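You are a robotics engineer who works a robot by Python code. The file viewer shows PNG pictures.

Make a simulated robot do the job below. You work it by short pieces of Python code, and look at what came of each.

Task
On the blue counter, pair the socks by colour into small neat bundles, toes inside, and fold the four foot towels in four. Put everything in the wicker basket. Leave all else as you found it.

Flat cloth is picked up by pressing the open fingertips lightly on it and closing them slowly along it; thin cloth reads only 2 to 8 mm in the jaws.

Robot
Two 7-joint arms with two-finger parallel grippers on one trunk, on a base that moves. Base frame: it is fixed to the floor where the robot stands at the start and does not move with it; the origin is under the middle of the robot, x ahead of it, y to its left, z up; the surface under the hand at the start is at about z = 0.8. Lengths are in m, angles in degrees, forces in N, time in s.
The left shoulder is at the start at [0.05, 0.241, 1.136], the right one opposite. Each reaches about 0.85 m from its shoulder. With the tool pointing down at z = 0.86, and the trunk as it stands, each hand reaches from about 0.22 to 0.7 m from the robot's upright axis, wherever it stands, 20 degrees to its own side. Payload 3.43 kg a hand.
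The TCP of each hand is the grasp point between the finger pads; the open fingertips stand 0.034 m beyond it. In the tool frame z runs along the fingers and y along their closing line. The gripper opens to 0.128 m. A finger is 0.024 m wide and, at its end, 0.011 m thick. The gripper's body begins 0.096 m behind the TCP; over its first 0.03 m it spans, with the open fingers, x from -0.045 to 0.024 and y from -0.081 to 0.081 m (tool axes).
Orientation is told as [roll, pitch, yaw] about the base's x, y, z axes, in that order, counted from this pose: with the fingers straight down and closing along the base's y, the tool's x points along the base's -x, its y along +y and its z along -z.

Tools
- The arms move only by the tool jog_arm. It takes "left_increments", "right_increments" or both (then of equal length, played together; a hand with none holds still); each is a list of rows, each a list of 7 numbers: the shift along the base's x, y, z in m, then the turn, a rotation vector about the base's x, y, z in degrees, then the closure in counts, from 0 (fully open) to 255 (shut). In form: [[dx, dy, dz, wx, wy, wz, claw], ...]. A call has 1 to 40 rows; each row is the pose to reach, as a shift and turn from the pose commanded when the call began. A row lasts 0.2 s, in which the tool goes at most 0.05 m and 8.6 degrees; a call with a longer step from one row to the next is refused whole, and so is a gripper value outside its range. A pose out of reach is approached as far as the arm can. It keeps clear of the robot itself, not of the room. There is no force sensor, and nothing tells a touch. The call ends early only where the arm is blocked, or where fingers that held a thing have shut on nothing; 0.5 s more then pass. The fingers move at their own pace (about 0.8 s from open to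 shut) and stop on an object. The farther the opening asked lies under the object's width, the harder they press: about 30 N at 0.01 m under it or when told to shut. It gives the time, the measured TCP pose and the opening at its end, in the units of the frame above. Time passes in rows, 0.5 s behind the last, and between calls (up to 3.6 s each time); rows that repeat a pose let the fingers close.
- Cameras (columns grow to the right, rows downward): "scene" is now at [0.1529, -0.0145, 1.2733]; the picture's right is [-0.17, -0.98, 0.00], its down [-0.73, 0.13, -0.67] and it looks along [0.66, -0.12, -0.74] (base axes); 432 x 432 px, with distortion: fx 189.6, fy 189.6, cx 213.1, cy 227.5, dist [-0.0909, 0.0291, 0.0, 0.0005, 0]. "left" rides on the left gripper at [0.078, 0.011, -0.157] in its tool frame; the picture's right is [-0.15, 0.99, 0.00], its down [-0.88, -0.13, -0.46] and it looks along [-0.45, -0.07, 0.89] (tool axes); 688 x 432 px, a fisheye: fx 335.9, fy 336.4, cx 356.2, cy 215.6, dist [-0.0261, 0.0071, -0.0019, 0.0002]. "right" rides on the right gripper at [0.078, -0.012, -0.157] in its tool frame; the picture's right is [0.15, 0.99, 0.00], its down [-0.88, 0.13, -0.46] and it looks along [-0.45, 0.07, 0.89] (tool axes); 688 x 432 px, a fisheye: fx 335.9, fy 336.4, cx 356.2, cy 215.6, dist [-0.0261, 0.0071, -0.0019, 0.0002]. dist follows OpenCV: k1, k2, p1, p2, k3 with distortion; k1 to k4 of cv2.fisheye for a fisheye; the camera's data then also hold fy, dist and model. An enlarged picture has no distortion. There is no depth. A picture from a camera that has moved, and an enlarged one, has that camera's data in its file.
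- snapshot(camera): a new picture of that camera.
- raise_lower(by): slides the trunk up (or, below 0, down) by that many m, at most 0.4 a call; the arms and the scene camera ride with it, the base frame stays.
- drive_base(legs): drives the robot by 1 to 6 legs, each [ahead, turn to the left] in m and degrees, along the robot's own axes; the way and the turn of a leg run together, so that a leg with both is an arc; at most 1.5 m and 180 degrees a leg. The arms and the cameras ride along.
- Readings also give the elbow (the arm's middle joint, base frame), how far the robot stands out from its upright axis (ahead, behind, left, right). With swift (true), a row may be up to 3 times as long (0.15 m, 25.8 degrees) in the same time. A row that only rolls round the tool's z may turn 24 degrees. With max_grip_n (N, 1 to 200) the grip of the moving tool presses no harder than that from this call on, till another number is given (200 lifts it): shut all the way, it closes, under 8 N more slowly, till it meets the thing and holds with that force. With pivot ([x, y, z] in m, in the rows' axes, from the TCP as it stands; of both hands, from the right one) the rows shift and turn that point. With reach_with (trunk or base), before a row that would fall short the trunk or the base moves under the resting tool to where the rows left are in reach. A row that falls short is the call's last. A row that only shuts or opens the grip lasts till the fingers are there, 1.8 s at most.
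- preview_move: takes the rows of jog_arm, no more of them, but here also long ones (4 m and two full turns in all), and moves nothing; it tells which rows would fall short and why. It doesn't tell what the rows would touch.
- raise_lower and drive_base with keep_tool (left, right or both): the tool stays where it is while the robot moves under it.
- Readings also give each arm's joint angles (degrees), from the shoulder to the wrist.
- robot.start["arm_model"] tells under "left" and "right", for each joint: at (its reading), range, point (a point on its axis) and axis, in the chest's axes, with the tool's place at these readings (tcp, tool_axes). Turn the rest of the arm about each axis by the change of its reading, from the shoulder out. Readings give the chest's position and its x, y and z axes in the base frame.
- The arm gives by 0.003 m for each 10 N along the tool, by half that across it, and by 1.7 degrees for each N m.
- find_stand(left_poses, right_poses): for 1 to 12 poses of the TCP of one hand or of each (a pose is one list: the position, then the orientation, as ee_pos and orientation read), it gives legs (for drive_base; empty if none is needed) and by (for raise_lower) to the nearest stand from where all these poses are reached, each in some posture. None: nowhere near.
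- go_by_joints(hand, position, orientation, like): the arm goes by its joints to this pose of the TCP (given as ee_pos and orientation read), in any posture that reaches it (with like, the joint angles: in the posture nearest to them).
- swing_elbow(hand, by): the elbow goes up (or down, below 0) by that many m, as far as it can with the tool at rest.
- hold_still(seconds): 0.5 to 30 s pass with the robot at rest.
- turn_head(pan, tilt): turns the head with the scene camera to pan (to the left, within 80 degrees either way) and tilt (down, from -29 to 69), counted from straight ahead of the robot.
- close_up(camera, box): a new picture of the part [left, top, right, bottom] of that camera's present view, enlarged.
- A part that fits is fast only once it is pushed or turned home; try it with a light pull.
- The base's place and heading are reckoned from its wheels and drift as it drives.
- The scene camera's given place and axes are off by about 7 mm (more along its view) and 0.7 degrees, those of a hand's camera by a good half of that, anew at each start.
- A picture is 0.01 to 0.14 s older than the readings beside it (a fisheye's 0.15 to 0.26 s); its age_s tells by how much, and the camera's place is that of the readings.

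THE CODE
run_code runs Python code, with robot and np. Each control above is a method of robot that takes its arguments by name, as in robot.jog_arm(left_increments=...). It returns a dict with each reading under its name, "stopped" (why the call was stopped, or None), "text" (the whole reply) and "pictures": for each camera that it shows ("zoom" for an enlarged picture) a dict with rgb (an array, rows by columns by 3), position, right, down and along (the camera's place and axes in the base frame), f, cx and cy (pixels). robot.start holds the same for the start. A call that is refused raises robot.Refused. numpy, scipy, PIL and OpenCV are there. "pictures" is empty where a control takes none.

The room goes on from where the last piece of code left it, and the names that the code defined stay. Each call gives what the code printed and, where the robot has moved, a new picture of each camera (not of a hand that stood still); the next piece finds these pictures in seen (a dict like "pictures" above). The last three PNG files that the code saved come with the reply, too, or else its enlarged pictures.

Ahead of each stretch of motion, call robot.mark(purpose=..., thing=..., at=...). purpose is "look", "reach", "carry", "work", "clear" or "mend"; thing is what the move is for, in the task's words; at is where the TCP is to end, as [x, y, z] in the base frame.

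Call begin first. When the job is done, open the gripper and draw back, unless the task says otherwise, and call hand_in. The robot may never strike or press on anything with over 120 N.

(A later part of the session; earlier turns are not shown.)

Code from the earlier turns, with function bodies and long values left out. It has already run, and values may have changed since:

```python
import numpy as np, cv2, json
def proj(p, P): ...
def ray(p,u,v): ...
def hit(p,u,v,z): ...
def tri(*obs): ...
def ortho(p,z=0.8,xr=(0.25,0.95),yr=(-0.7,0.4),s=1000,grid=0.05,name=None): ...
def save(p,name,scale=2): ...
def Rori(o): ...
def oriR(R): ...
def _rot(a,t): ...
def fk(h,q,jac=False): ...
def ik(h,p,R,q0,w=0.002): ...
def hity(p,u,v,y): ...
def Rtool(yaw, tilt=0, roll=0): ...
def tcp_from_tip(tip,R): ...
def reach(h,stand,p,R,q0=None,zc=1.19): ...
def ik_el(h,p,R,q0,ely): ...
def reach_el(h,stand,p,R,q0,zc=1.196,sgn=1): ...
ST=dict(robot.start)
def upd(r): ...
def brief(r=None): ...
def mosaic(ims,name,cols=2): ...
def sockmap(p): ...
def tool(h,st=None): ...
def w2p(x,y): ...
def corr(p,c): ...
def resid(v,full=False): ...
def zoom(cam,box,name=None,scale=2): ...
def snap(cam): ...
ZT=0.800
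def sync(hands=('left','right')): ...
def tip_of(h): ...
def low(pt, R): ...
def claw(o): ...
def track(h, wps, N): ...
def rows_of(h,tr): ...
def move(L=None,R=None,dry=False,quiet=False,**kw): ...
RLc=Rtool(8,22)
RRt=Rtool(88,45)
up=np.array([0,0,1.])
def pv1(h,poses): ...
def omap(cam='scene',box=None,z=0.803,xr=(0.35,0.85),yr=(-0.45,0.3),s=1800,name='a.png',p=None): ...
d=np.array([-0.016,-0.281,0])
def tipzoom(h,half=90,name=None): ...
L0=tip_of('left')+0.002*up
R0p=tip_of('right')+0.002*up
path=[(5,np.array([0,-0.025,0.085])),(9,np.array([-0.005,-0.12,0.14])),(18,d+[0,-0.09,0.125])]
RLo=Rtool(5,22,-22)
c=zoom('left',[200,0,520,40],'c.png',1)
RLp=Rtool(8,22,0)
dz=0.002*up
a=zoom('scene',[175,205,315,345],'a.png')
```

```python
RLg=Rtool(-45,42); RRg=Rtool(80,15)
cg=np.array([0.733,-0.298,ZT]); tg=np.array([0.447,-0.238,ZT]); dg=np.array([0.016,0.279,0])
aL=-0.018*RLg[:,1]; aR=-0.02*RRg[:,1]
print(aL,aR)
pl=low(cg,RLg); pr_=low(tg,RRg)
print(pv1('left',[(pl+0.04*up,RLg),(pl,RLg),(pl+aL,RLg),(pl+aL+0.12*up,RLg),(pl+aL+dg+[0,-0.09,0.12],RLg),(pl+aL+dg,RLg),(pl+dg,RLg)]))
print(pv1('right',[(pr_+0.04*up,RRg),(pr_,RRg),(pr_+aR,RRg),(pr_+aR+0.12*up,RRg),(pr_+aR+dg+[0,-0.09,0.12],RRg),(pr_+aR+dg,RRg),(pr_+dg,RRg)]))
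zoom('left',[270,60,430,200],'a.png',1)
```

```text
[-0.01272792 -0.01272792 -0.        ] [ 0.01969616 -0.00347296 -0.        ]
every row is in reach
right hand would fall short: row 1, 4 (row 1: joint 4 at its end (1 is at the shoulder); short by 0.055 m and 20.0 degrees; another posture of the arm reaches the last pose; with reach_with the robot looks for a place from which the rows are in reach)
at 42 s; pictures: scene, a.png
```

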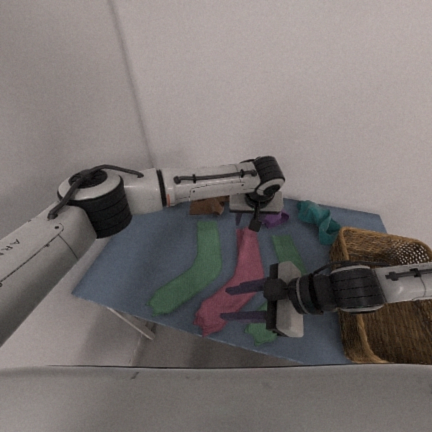

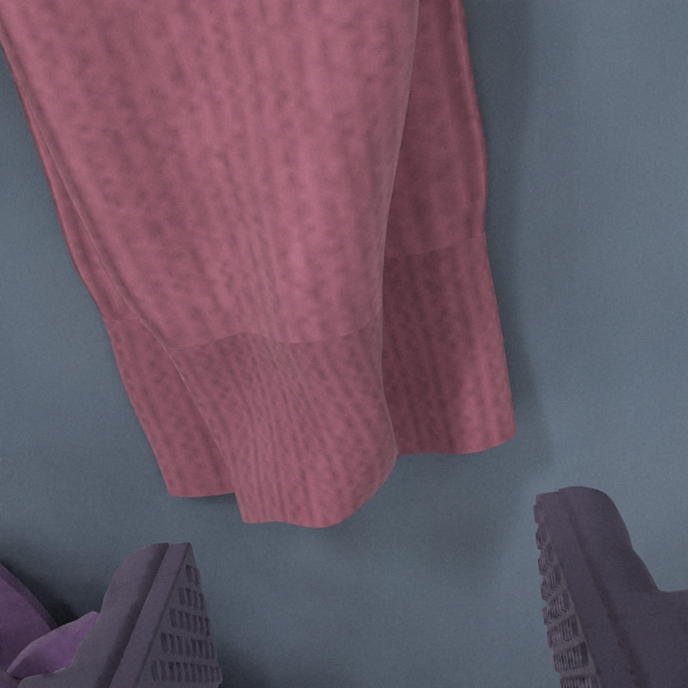

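```python
RRg=Rtool(80,0); RRg2=Rtool(80,13); pr_=low(tg,RRg)
pr2=tg+aR+dg+0.0027*np.array([0,0,1])
print(pv1('right',[(pr_+[0,0.05,0.07],Rtool(83,15)),(pr_+0.03*up,RRg),(pr_,RRg),(pr_+aR,RRg),(pr_+aR+0.12*up,RRg),(pr_+aR+dg+[0,-0.09,0.12],RRg2),(pr2,RRg2),(pr2-aR,RRg2)]))
Lw=[(8,pl+[0,0.02,0.05],RLg,0.04),(12,pl+0.01*up,None,None),(14,pl+0.0003*up,None,None)]
Rw=[(8,pr_+[0,0.02,0.05],RRg,0.045),(12,pr_+0.01*up,None,None),(14,pr_+0.0003*up,None,None)]
move(Lw,Rw,dry=True)
```

```text
every row is in reach
left rows 14 max step 0.020 m 7.0 deg
right rows 14 max step 0.013 m 5.7 deg
preview: every row is in reach
at 42 s; pictures: scene
```

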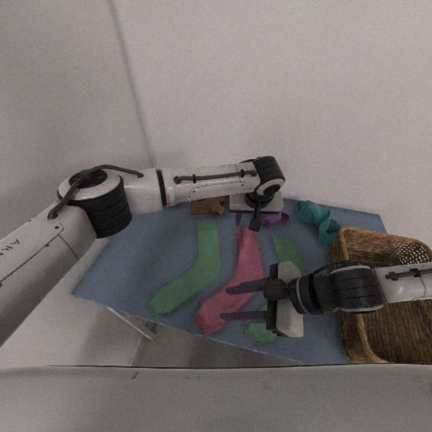

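```python
robot.mark(purpose='reach',thing='right green sock',at=(pr_+aR-0.034*RRg[:,2]).tolist())
e=0.0*up
Lw=[(8,pl+[0,0.02,0.05],RLg,0.04),(12,pl+0.01*up,None,None),(14,pl+e,None,None),(15,None,None,None),(21,pl+e+aL,None,0.0),(23,None,None,None)]
Rw=[(8,pr_+[0,0.02,0.05],RRg,0.045),(12,pr_+0.01*up,None,None),(14,pr_+e,None,None),(15,None,None,None),(21,pr_+e+aR,None,0.0),(23,None,None,None)]
move(Lw,Rw)
mosaic([tipzoom('left'),tipzoom('right')],'a.png')
```

```text
left tip [ 0.7267 -0.3162  0.8102] err mm [0.  0.9 2. ] 0.4 deg open 0.0032 elbow [0.452, 0.062, 1.09] q [71, -11, -101, 61, 55, -36, 32]
right tip [ 0.4649 -0.2396  0.8023] err mm [-1.9  1.7  2.3] 0.4 deg open 0.004 elbow [0.55, -0.497, 1.206] q [96, 35, -124, 133, 71, -64, 32]
t 47.2 chest [0.1594, -0.164, 1.1918]
at 48 s; pictures: scene, right, left, a.png
```

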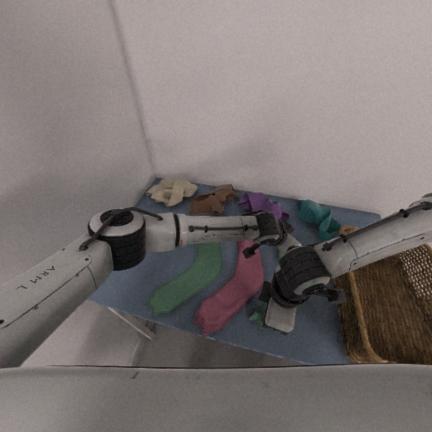

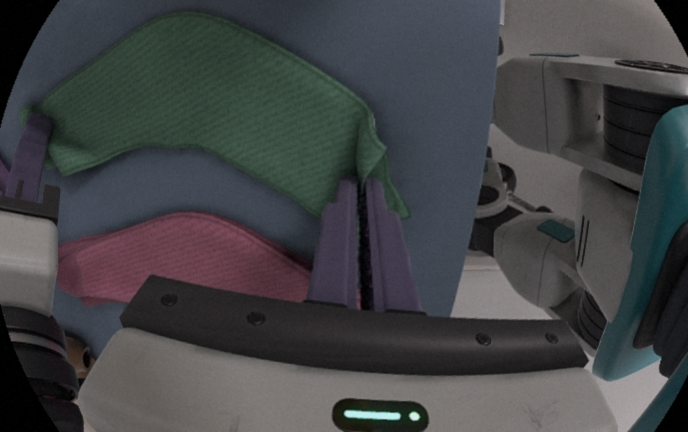

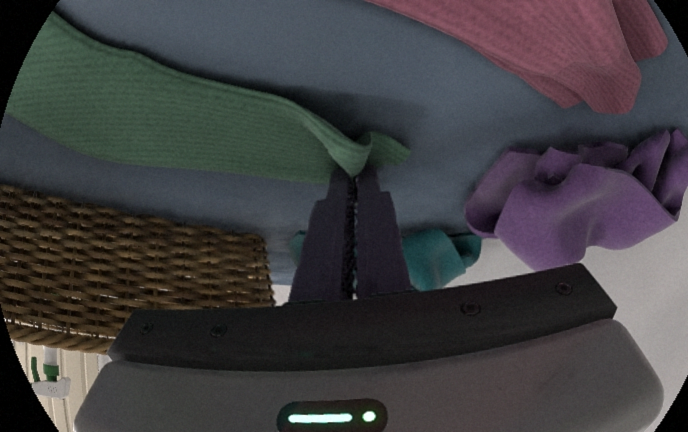

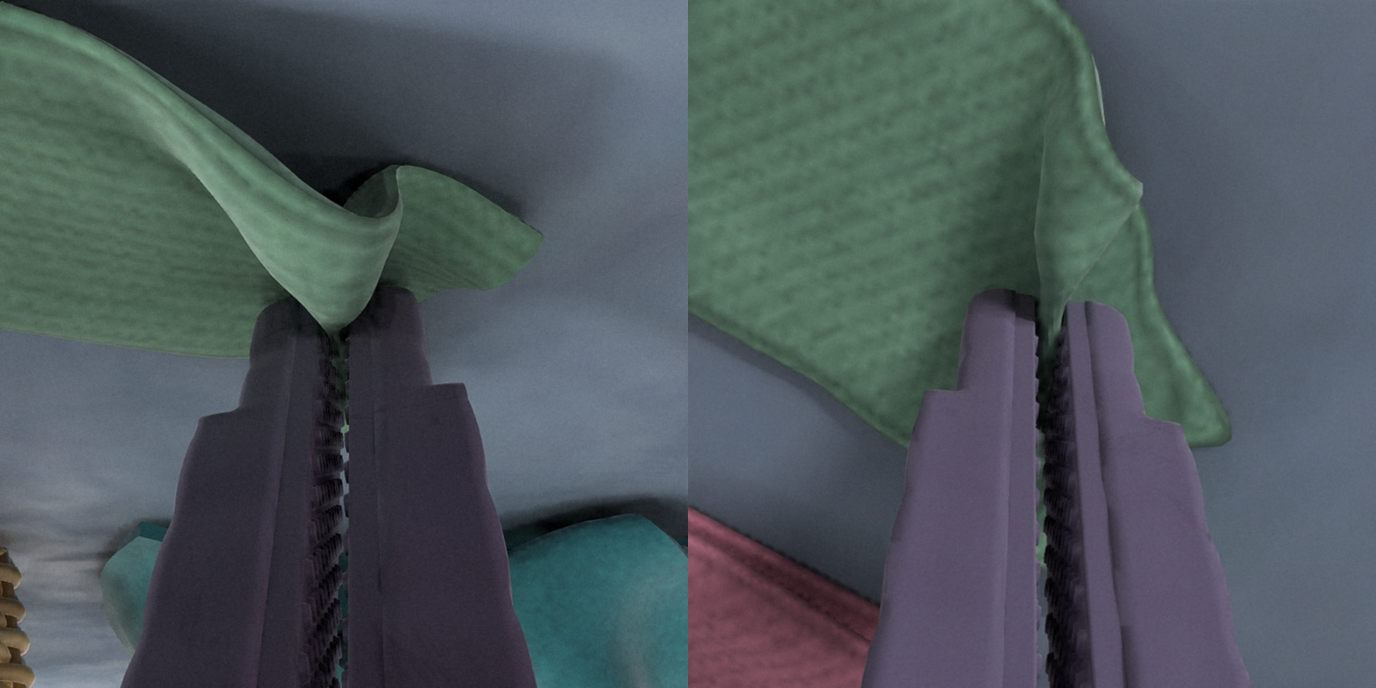

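```python
L0=tip_of('left'); R0p=tip_of('right'); Lp=L0+dg+0.003*up; Rp=R0p+dg+0.003*up+0.0027*up
robot.mark(purpose='carry',thing='right green sock onto the other green sock',at=(Rp-0.034*RRg2[:,2]).tolist())
path=[(5,np.array([0,0.005,0.10])),(8,np.array([0.004,0.07,0.125])),(12,dg+[0,-0.09,0.11]),(15,dg+[0,-0.045,0.065]),(19,dg+[0,-0.004,0.014])]
Lw=[(n,L0+o,None,None) for n,o in path]+[(21,Lp,None,None),(22,None,None,None),(27,Lp-aL,None,0.044),(28,None,None,None),(33,Lp-aL+[-0.015,0.015,0.07],None,None)]
Rw=[(n,R0p+o,(RRg if n<=8 else RRg2),None) for n,o in path]+[(21,Rp,None,None),(22,None,None,None),(27,Rp-aR,None,0.049),(28,None,None,None),(33,Rp-aR+[0,-0.02,0.07],None,None)]
move(Lw,Rw)
a=zoom('scene',[140,205,285,350],'a.png')
b=zoom('right',[0,0,688,30]); ortho(b,z=0.803,xr=(0.35,0.85),yr=(-0.35,0.25),s=1800,name='b.png')
```

```text
left tip [ 0.7399 -0.0093  0.8811] err mm [-0.4  1.   0.1] 0.1 deg open 0.0439 elbow [0.377, 0.297, 1.141] q [78, 36, -94, 88, 85, -37, -6]
right tip [0.4632 0.0216 0.8765] err mm [0.3 0.5 0.8] 0.2 deg open 0.0486 elbow [0.556, -0.307, 1.23] q [97, 0, -106, 104, 85, -62, 38]
t 54.7 chest [0.1601, -0.1643, 1.1961]
at 55 s; pictures: scene, right, left, a.png, b.png
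```

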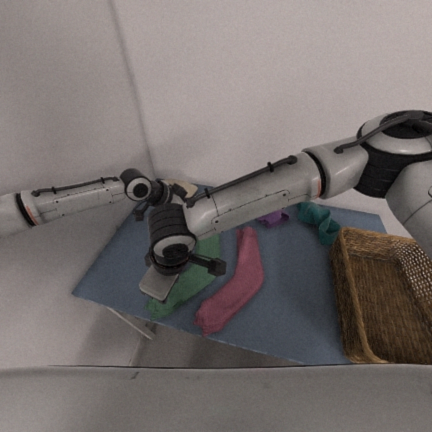

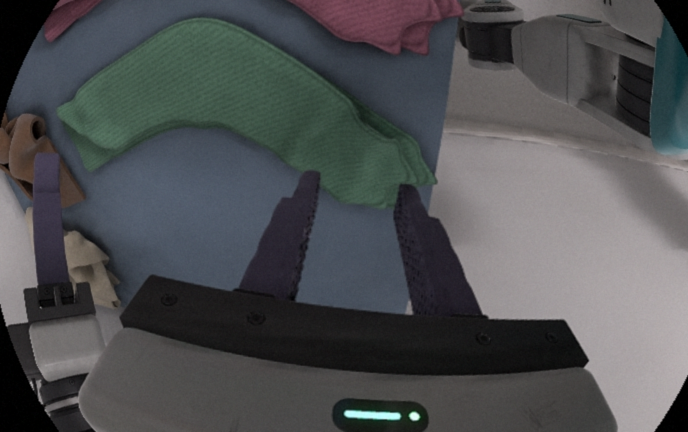

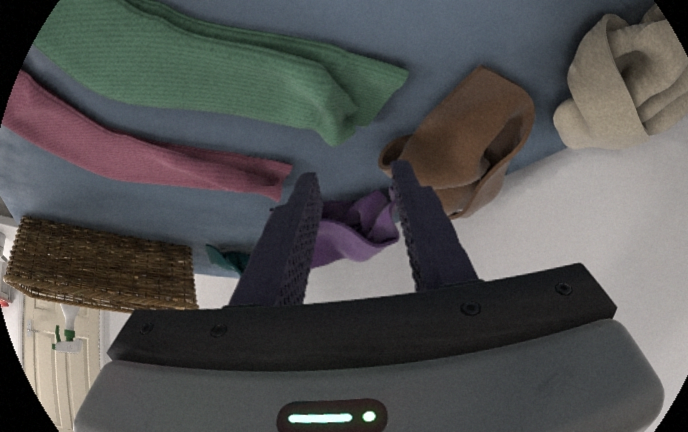

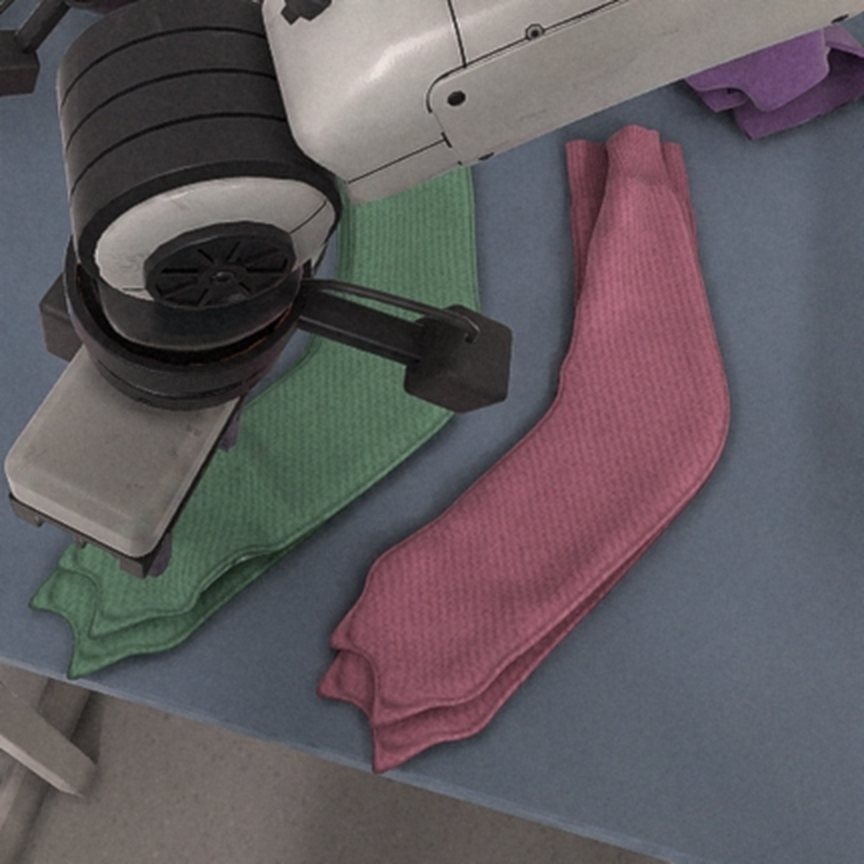

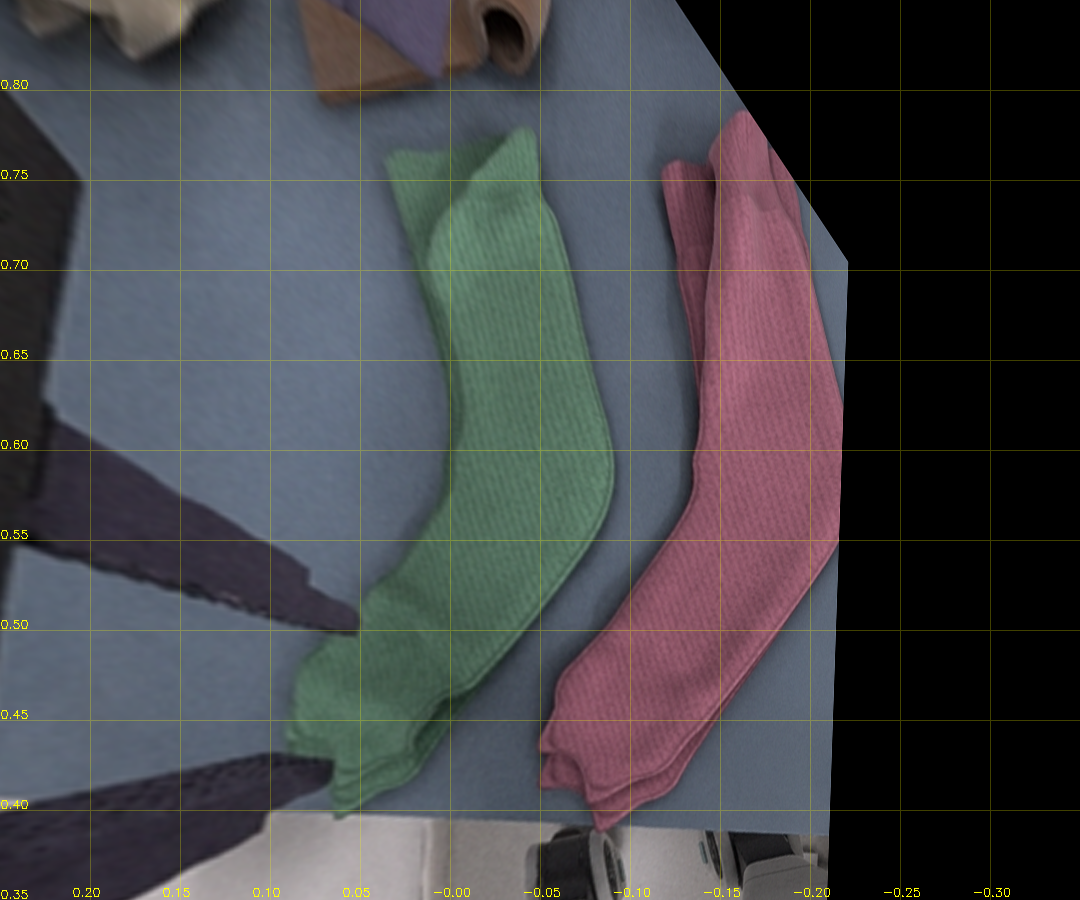

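```python
print(ST['stands out'])
a=zoom('scene',[135,270,245,350]); ortho(a,z=0.803,xr=(0.38,0.56),yr=(-0.2,0.13),s=4000,grid=0.02,name='a.png')
for yaw,tilt in[(51,0),(51,8),(51,14),(62,8),(62,14),(70,10)]:
    R=Rtool(yaw,tilt)
    print(yaw,tilt,pv1('right',[([0.44,0.06,0.84],R),([0.44,0.06,0.803],R)])[:150])
R=Rtool(51,0)
print('pink',pv1('right',[([0.435,-0.08,0.84],R),([0.435,-0.08,0.803],R),([0.49,-0.12,0.87],Rtool(51,0,20)),([0.53,-0.15,0.82],Rtool(51,0,45))])[:200])
```

```text
[0.63, 0.28, 0.47, 0.3]
51 0 every row is in reach
51 8 every row is in reach
51 14 every row is in reach
62 8 every row is in reach
62 14 every row is in reach
70 10 every row is in reach
pink every row is in reach
at 55 s; pictures: scene, a.png
```

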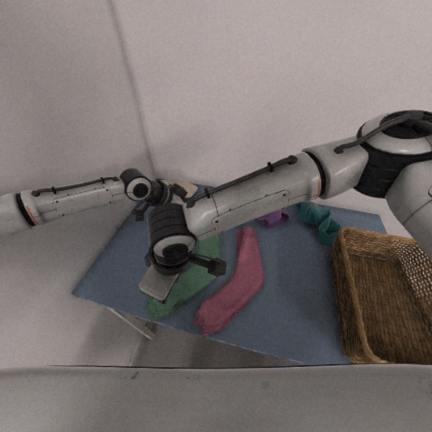

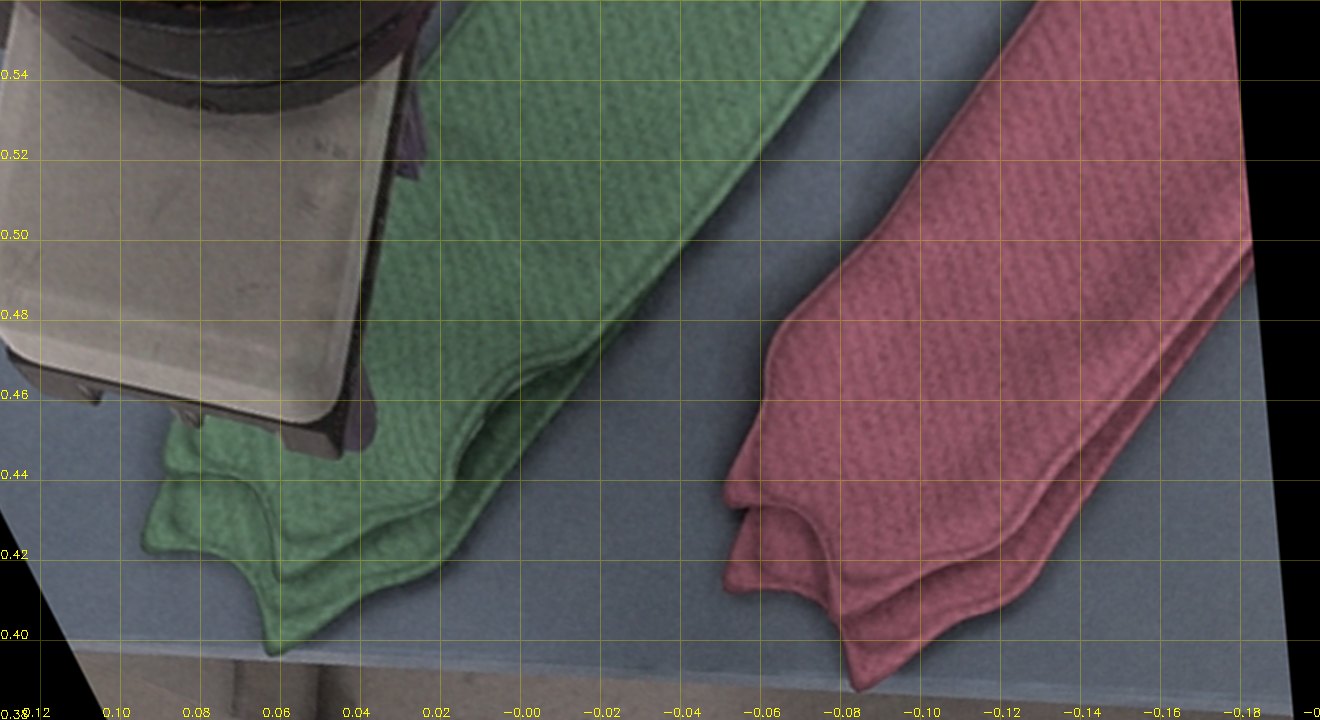

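```python
u=np.array([0.777,-0.629,0])  # toe -> heel
Rf=Rtool(51,0,-3)
inner=np.array([0.460,0.036,ZT]); op=0.06; c0=inner-u*op/2
robot.mark(purpose='reach',thing='toes of the green socks',at=(inner+0.036*up).tolist())
Lpark=(np.array([0.72,0.12,0.97]),Rtool(-20,5))
Lw=[(9,Lpark[0],Lpark[1],0.05)]
Rw=[(6,c0+0.035*up,Rf,op),(9,c0+0.008*up,None,None),(11,c0+0.0005*up,None,None),(12,None,None,None),(20,inner-u*0.003+0.0015*up,None,0.0),(22,None,None,None)]
move(Lw,Rw)
mosaic([tipzoom('right'),zoom('left',[100,0,400,60])],'a.png')
```

```text
preview: right hand would fall short: row 7, 8, 9, 10, 11, 12, 13 (row 7: the arm would meet the robot's body; short by 0.009 m and 0.0 degrees; another posture of the arm reaches the last pose; with reach_with the robot looks for a place from which the rows are in reach)
Traceback (most recent call last):
  File "code35", line 9, in <module>
    move(Lw,Rw)
    ~~~~^^^^^^^
  File "code21", line 43, in move
    raise RuntimeError('not in reach')
RuntimeError: not in reach
at 55 s; pictures: scene
```

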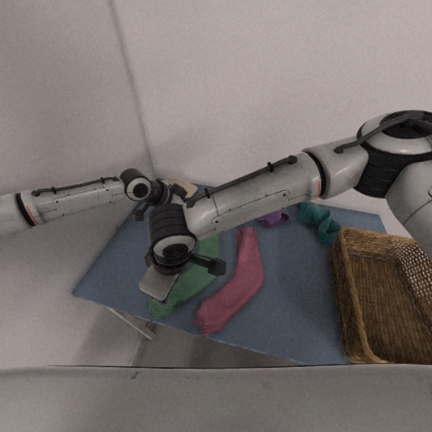

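```python
for tl in(2,3,4,5,6):
    Rf=Rtool(53,tl,-2.5); lo=np.array([0,0,0.012*np.sin(np.radians(tl))])
    Rw=[(6,c0+0.035*up,Rf,op),(9,c0+0.008*up,None,None),(11,c0+0.0003*up+lo,None,None),(12,None,None,None),(20,inner-u*0.003+0.001*up+lo,None,0.0),(22,None,None,None)]
    if 'every row' in move(Lw,Rw,dry=True)['text']: break
print(tl)
move(Lw,Rw)
mosaic([tipzoom('right'),zoom('left',[100,0,400,60])],'a.png')
```

```text
left rows 22 max step 0.025 m 4.9 deg
right rows 22 max step 0.014 m 4.9 deg
preview: every row is in reach
2
left tip [0.7191 0.1204 0.9708] err mm [-0.9  0.5  0.8] 0.2 deg open 0.05 elbow [0.42, 0.246, 1.235] q [98, 24, -97, 63, 98, -85, 7]
right tip [0.4566 0.0403 0.804 ] err mm [-1.2  2.4  2.5] 0.2 deg open 0.0058 elbow [0.522, -0.247, 1.1129] q [75, -12, -98, 83, 72, -84, 57]
t 59.8 chest [0.1597, -0.1643, 1.1955]
at 60 s; pictures: scene, right, left, a.png
```

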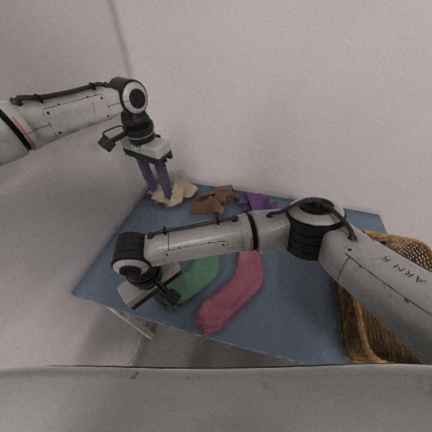

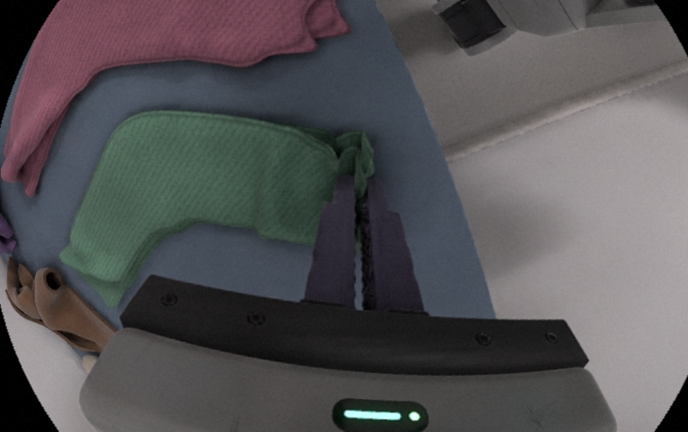

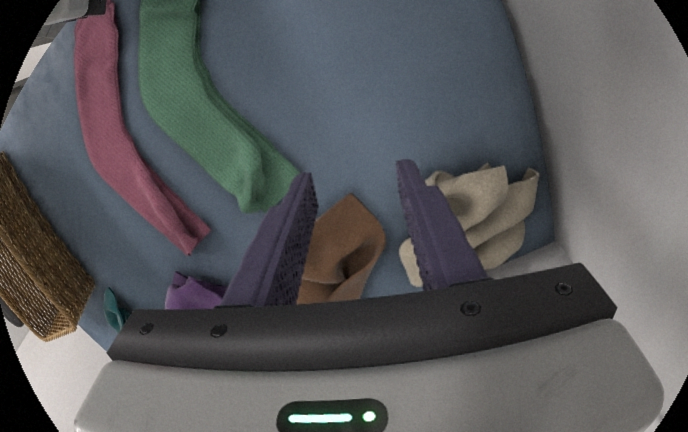

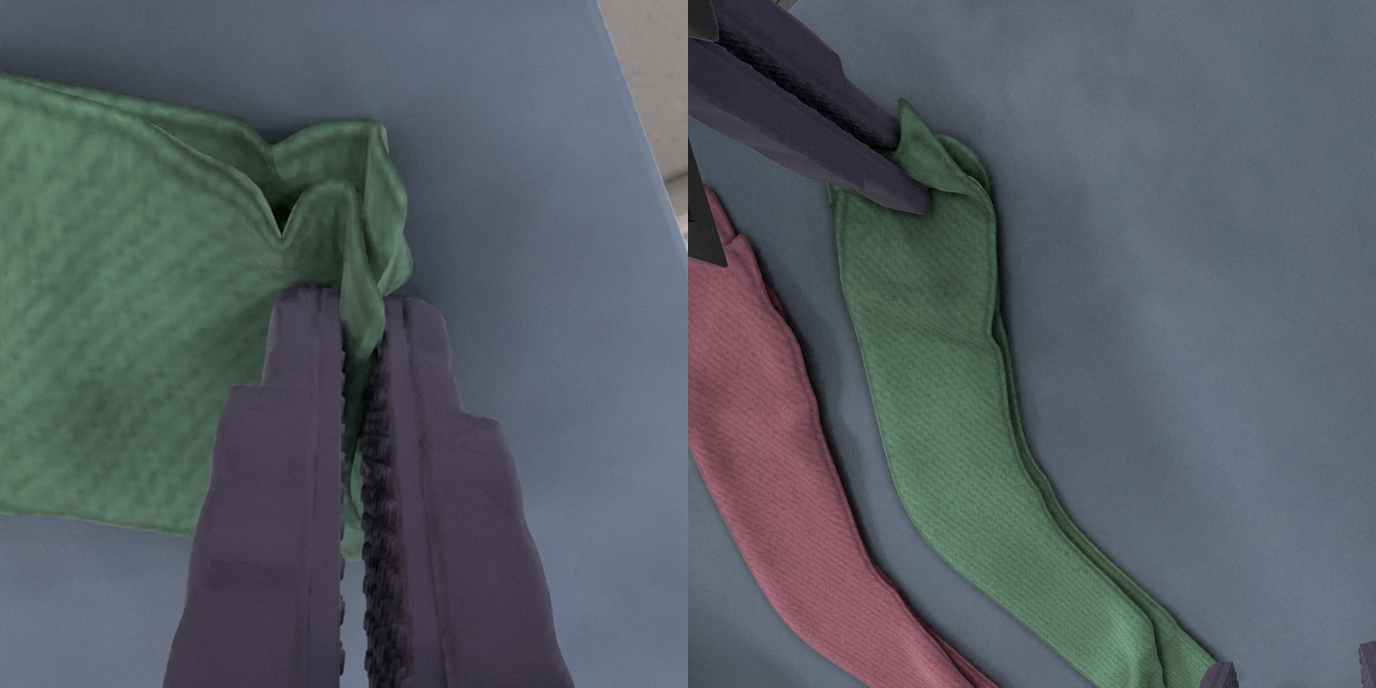

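```python
robot.mark(purpose='work',thing='fold the green toes in',at=(inner+u*0.122+0.04*up).tolist())
g=np.array([0.458,0.038,ZT])
Rw=[(3,g+u*0.012+0.035*up,Rtool(52,1,8),None),(6,g+u*0.05+0.055*up,Rtool(51,0,25),None),(9,g+u*0.087+0.038*up,Rtool(51,0,40),None),(12,g+u*0.098+0.018*up,Rtool(51,0,45),None)]
move(None,Rw)
mosaic([tipzoom('right'),zoom('left',[80,0,320,60])],'a.png')
```

```text
right tip [ 0.5341 -0.0222  0.8185] err mm [-0.   1.4  0.5] 0.1 deg open 0.0054 elbow [0.53, -0.399, 1.045] q [59, 16, -74, 69, 105, -78, 5]
t 62.9 chest [0.1601, -0.1642, 1.1956]
at 63 s; pictures: scene, right, a.png
```

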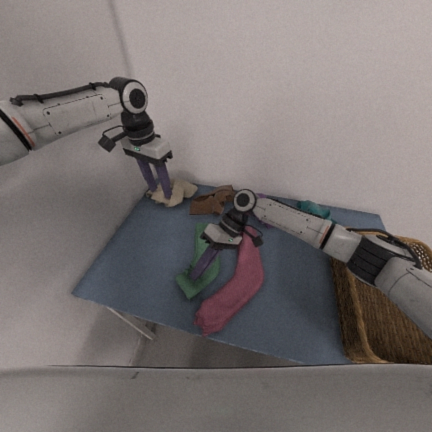

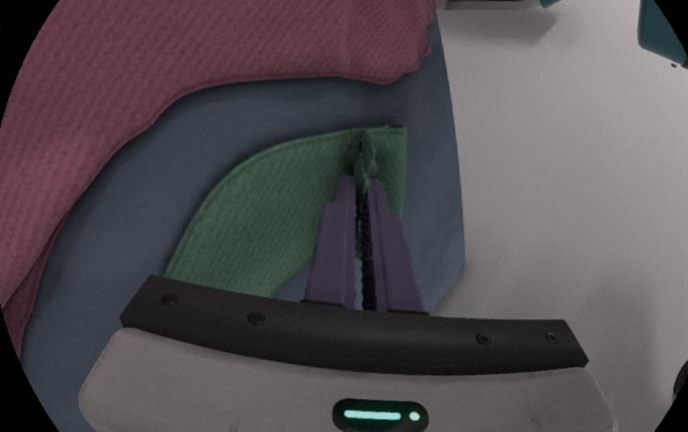

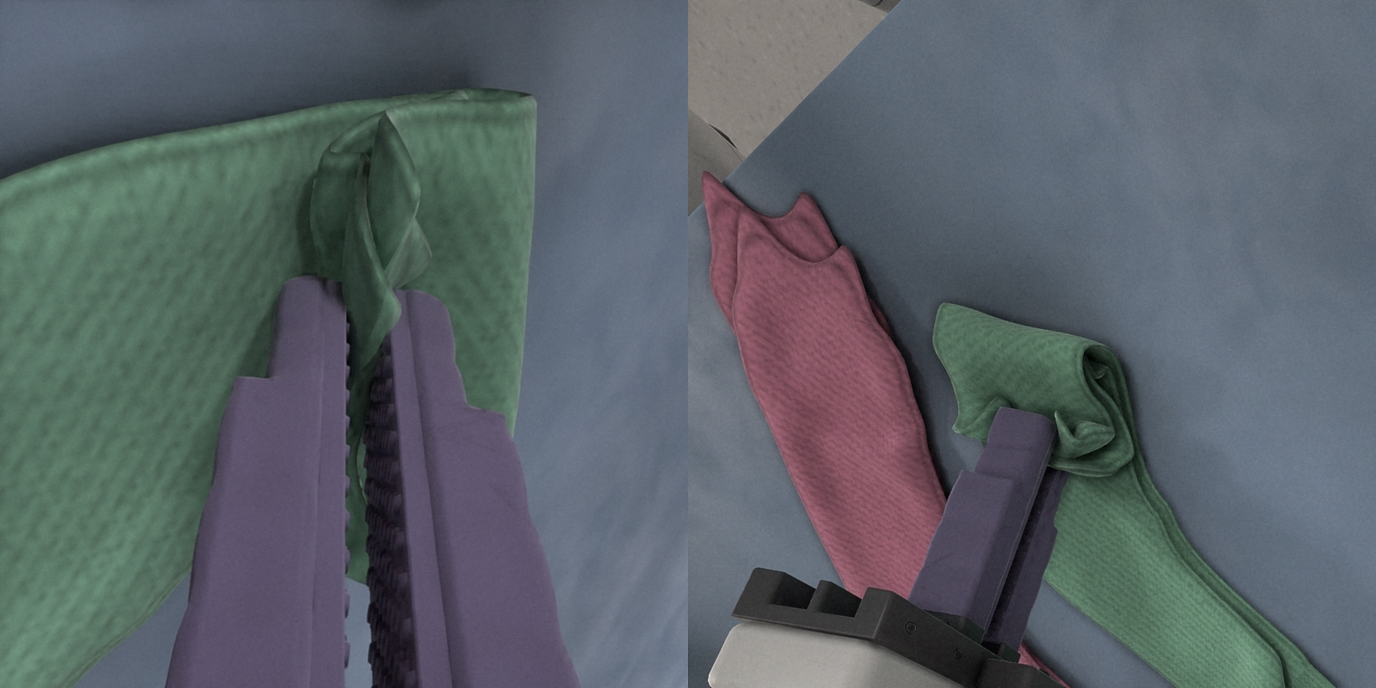

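```python
robot.mark(purpose='clear',thing='green socks',at=(g+u*0.06+0.11*up).tolist())
t0=tip_of('right')
Rw=[(2,t0+u*0.006,None,0.02),(4,t0+u*0.016+0.006*up,None,0.028),(7,t0+u*0.04+0.04*up,Rtool(51,0,35),0.035),(13,g+u*0.07+0.08*up,Rtool(51,0,0),0.055)]
move(None,Rw)
a=zoom('right',[220,20,500,300]); b=zoom('left',[80,0,320,60])
mosaic([a,b],'a.png')
ortho(a,z=0.808,xr=(0.42,0.68),yr=(-0.14,0.1),s=4000,grid=0.02,name='b.png')
```

```text
right tip [ 0.5129 -0.0056  0.8802] err mm [0.4 0.4 0.2] 0.2 deg open 0.0544 elbow [0.554, -0.303, 1.153] q [82, -1, -90, 89, 82, -90, 51]
t 66.0 chest [0.1601, -0.1643, 1.1948]
at 66 s; pictures: scene, right, a.png, b.png
```

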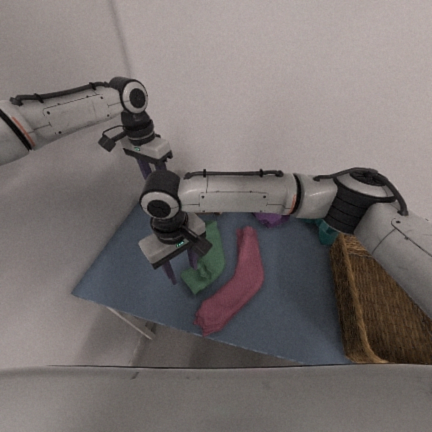

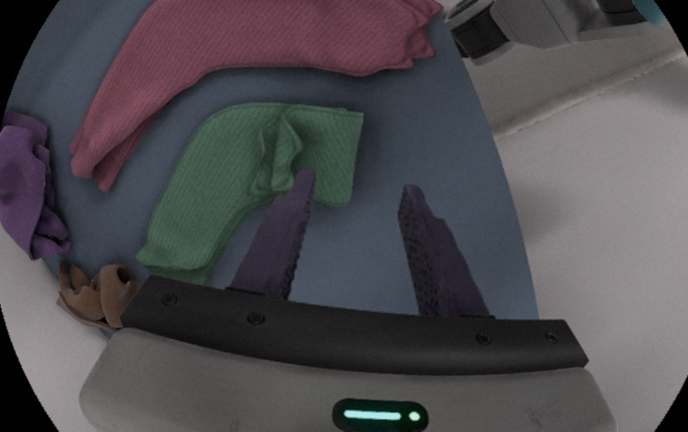

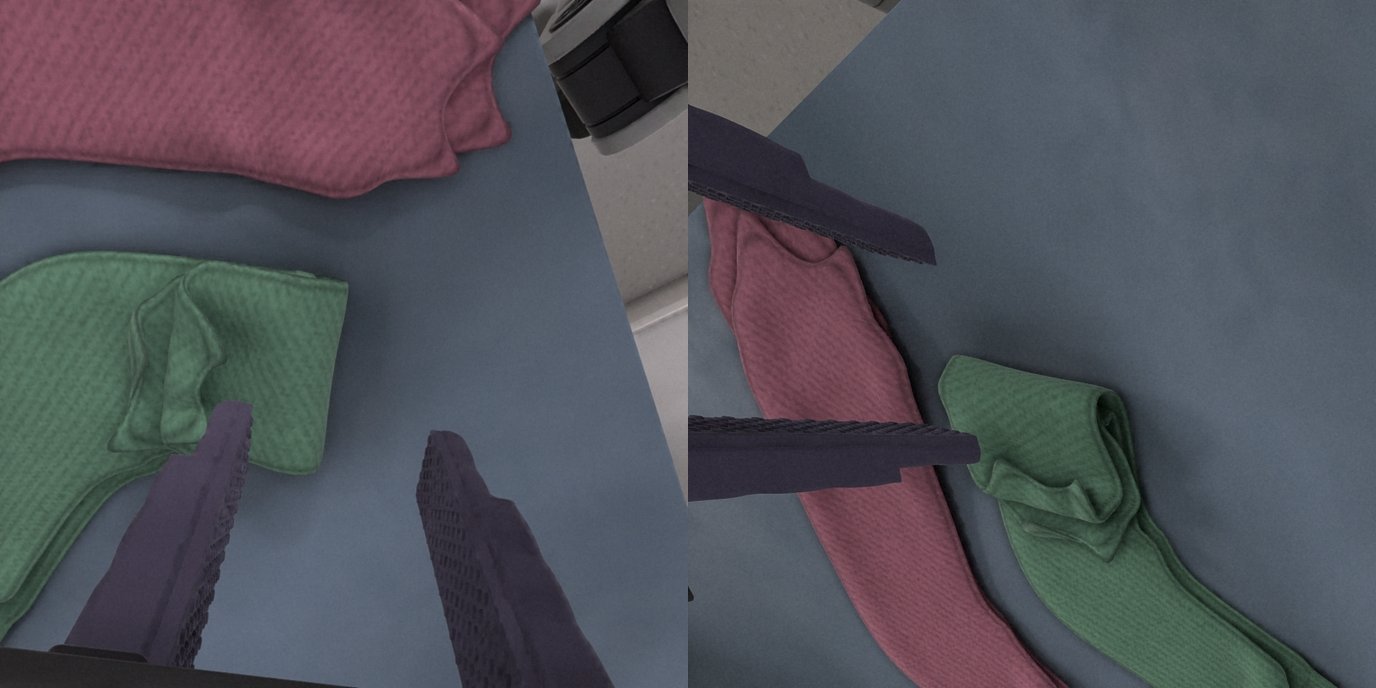

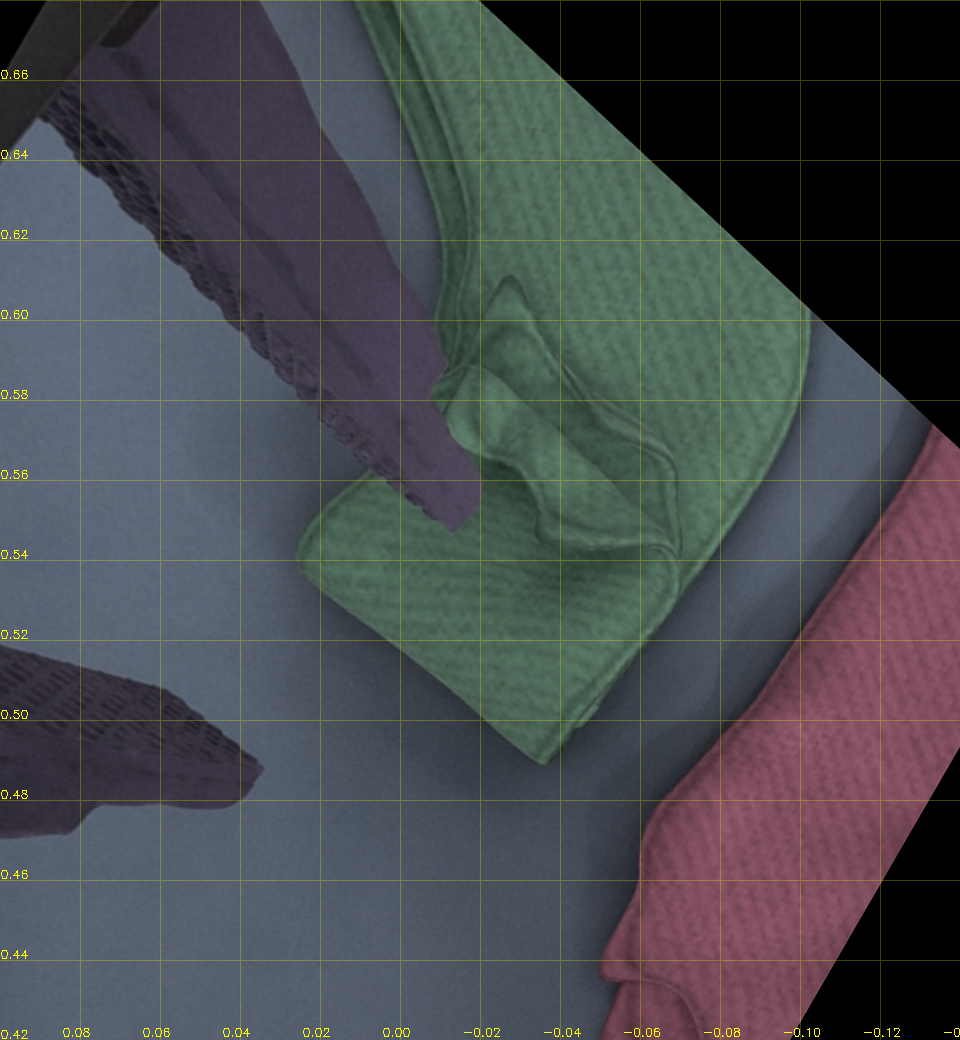

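```python
cr=np.array([0.514,-0.005,ZT]); inner=cr+u*0.033; op=0.046; c0=inner-u*op/2
Rf=Rtool(51,2,-6)
robot.mark(purpose='reach',thing='folded end of the green socks',at=(inner+0.04*up).tolist())
Rw=[(4,c0+0.03*up,Rf,op),(7,c0+0.004*up,None,None),(8,None,None,None),(14,inner-u*0.006+0.0055*up,None,0.0),(16,None,None,None)]
move(None,Rw)
mosaic([tipzoom('right'),zoom('left',[80,0,320,60])],'a.png')
for R in(Rtool(100,12,22),Rtool(100,10,26),Rtool(100,15,28)):
    print(pv1('right',[([0.59,-0.04,0.87],Rtool(75,6,12)),([0.64,-0.046,0.825],R)])[:120])
```

```text
right tip [ 0.5342 -0.0199  0.8081] err mm [-0.8  2.   2.6] 0.2 deg open 0.0068 elbow [0.549, -0.304, 1.127] q [78, -1, -99, 87, 72, -84, 51]
t 69.3 chest [0.1597, -0.1642, 1.1965]
every row is in reach
every row is in reach
every row is in reach
at 69 s; pictures: scene, right, a.png
```

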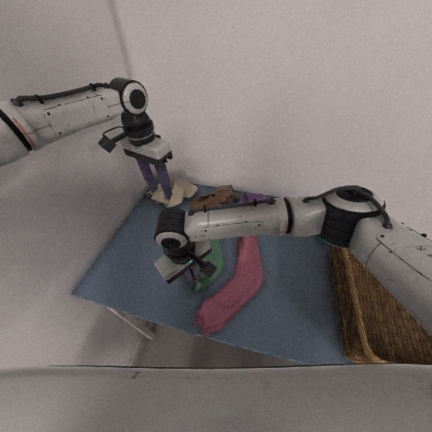

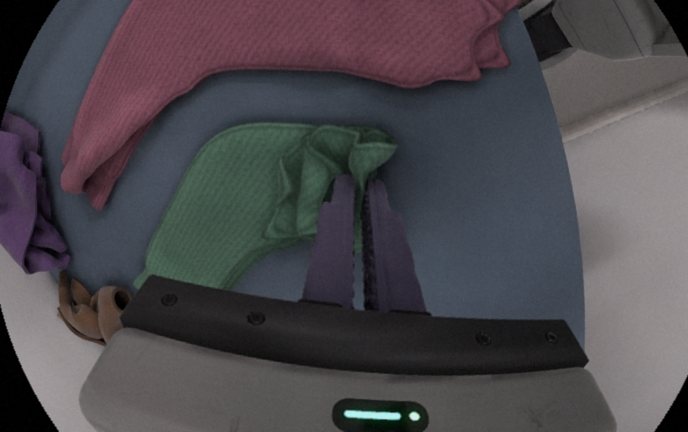

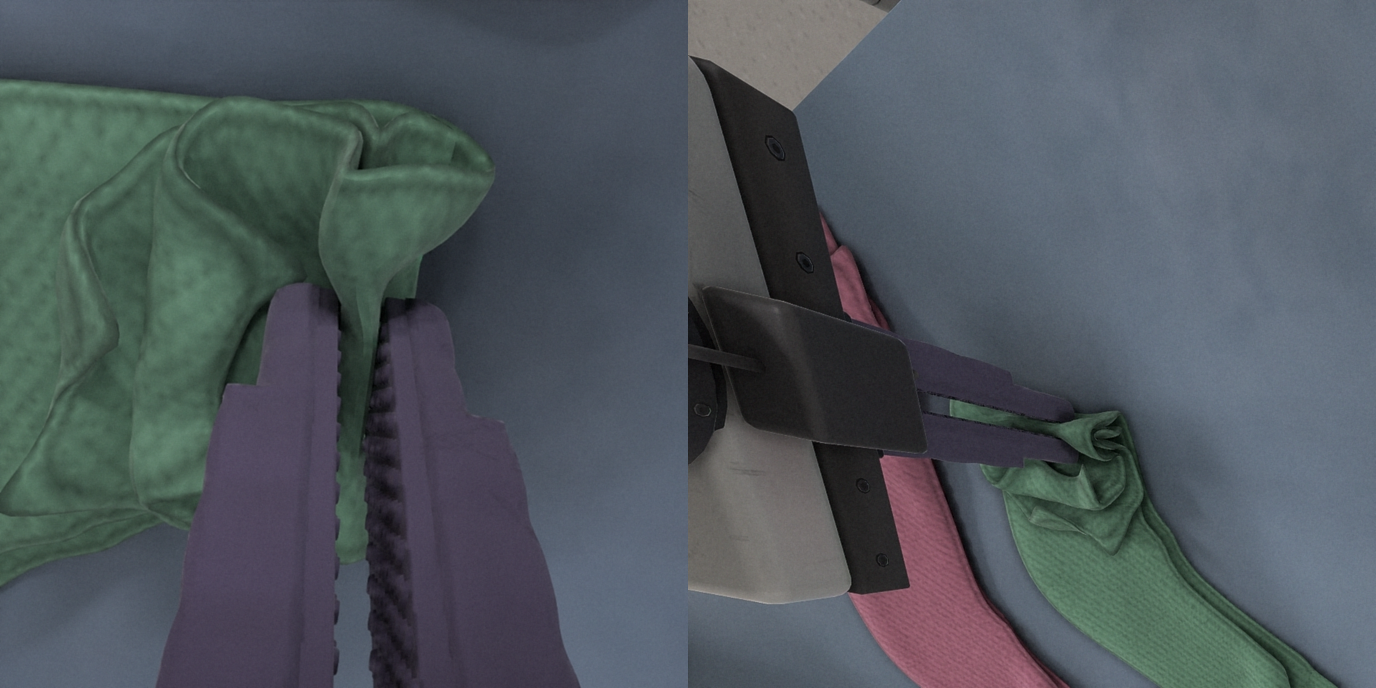

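```python
robot.mark(purpose='work',thing='roll the green socks over the heel',at=[0.66,-0.05,0.857])
Rw=[(3,[0.543,-0.024,0.84],Rtool(57,3,0),None),(7,[0.588,-0.034,0.868],Rtool(77,7,12),None),(10,[0.634,-0.044,0.853],Rtool(94,10,22),None),(13,[0.648,-0.046,0.826],Rtool(101,11,27),None)]
move(None,Rw)
mosaic([tipzoom('right',120),zoom('left',[80,30,320,130])],'a.png')
```

```text
preview: right hand would fall short: row 13 (row 13: the arm is stretched; short by 0.006 m and 2.0 degrees; the last pose is in reach with the trunk moved by -0.05 m; with reach_with the robot looks for a place from which the rows are in reach)
Traceback (most recent call last):
  File "code40", line 4, in <module>
    move(None,Rw)
    ~~~~^^^^^^^^^
  File "code21", line 43, in move
    raise RuntimeError('not in reach')
RuntimeError: not in reach
at 69 s; pictures: scene
```

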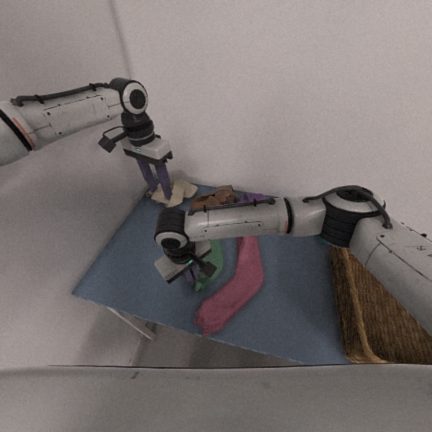

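```python
Rw=[(3,[0.543,-0.024,0.84],Rtool(57,3,0),None),(7,[0.588,-0.034,0.868],Rtool(77,7,12),None),(10,[0.634,-0.044,0.853],Rtool(94,11,20),None),(13,[0.648,-0.046,0.826],Rtool(101,13,23),None)]
move(None,Rw)
mosaic([tipzoom('right',120),zoom('left',[80,30,320,130])],'a.png')
```

```text
right tip [ 0.6475 -0.0444  0.8266] err mm [-0.5  1.5  0.5] 0.2 deg open 0.0065 elbow [0.539, -0.282, 1.119] q [75, -5, -82, 28, 98, -93, -54]
t 72.4 chest [0.16, -0.1641, 1.1965]
at 73 s; pictures: scene, right, a.png
```

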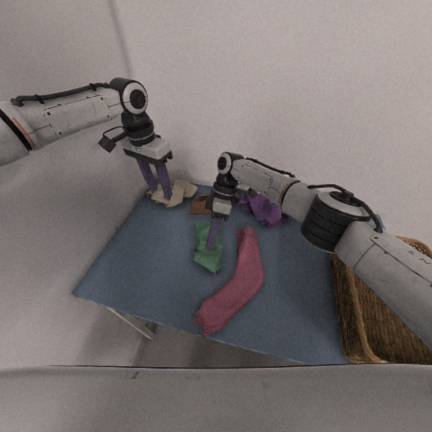

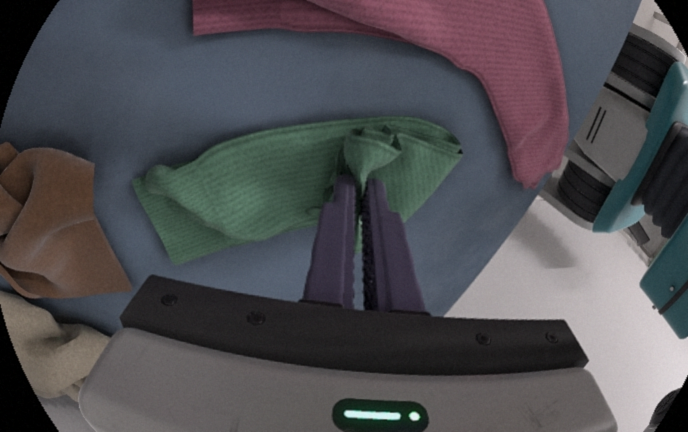

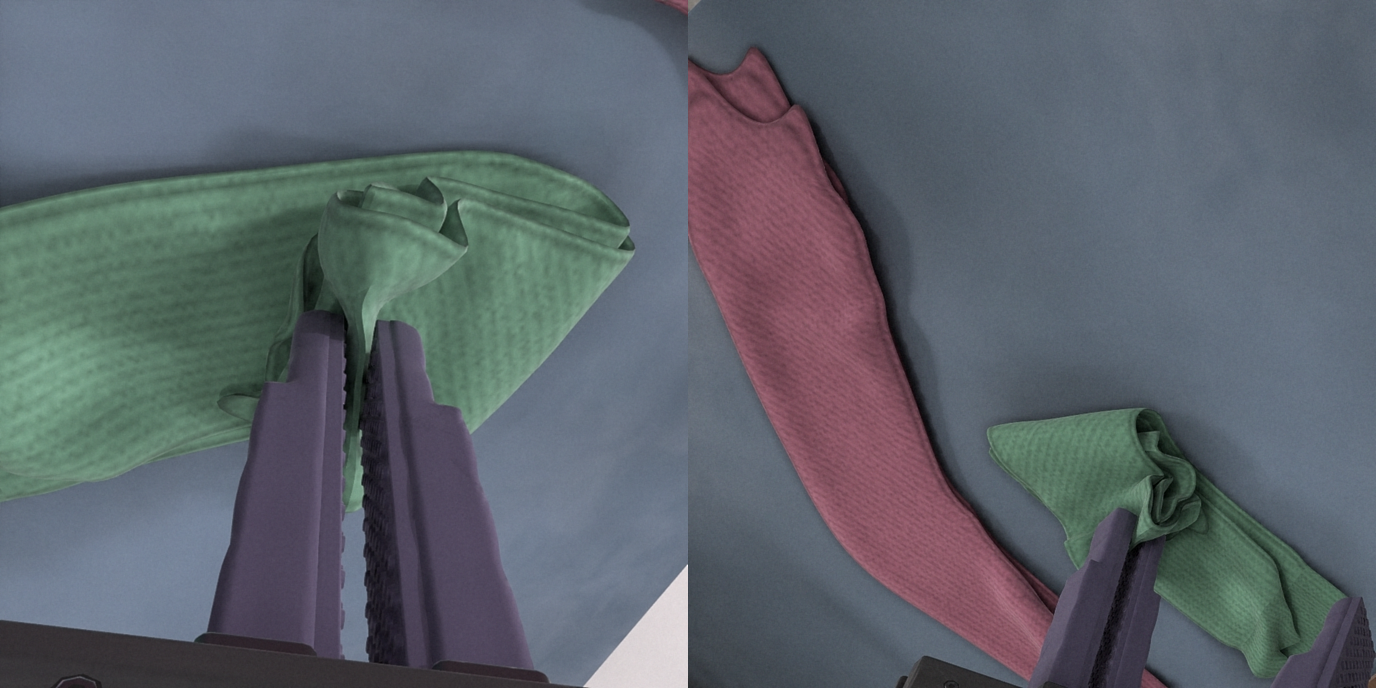

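```python
v=np.array([0.974,0.225,0])
t0=tip_of('right')
robot.mark(purpose='clear',thing='green socks',at=[0.47,-0.09,0.91])
Rw=[(2,t0+v*0.004,Rtool(101,13,22),0.022),(5,t0+v*0.028+0.008*up,Rtool(101,16,17),0.026),(8,t0+v*0.035+0.055*up,Rtool(98,16,12),0.035),(16,[0.46,-0.085,0.875],Rtool(53,0,-2),0.05)]
move(None,Rw)
a=zoom('right',[0,0,688,30]); b=zoom('left',[80,30,320,130])
mosaic([zoom('right',[60,60,480,300]),b],'a.png')
ortho(a,z=0.805,xr=(0.38,0.82),yr=(-0.28,0.1),s=2600,grid=0.02,name='b.png')
```

```text
right tip [ 0.4605 -0.0841  0.8753] err mm [0.5 0.8 0.3] 0.2 deg open 0.0497 elbow [0.565, -0.358, 1.158] q [84, 10, -94, 113, 81, -90, 63]
t 76.6 chest [0.16, -0.1643, 1.1944]
at 77 s; pictures: scene, right, a.png, b.png
```

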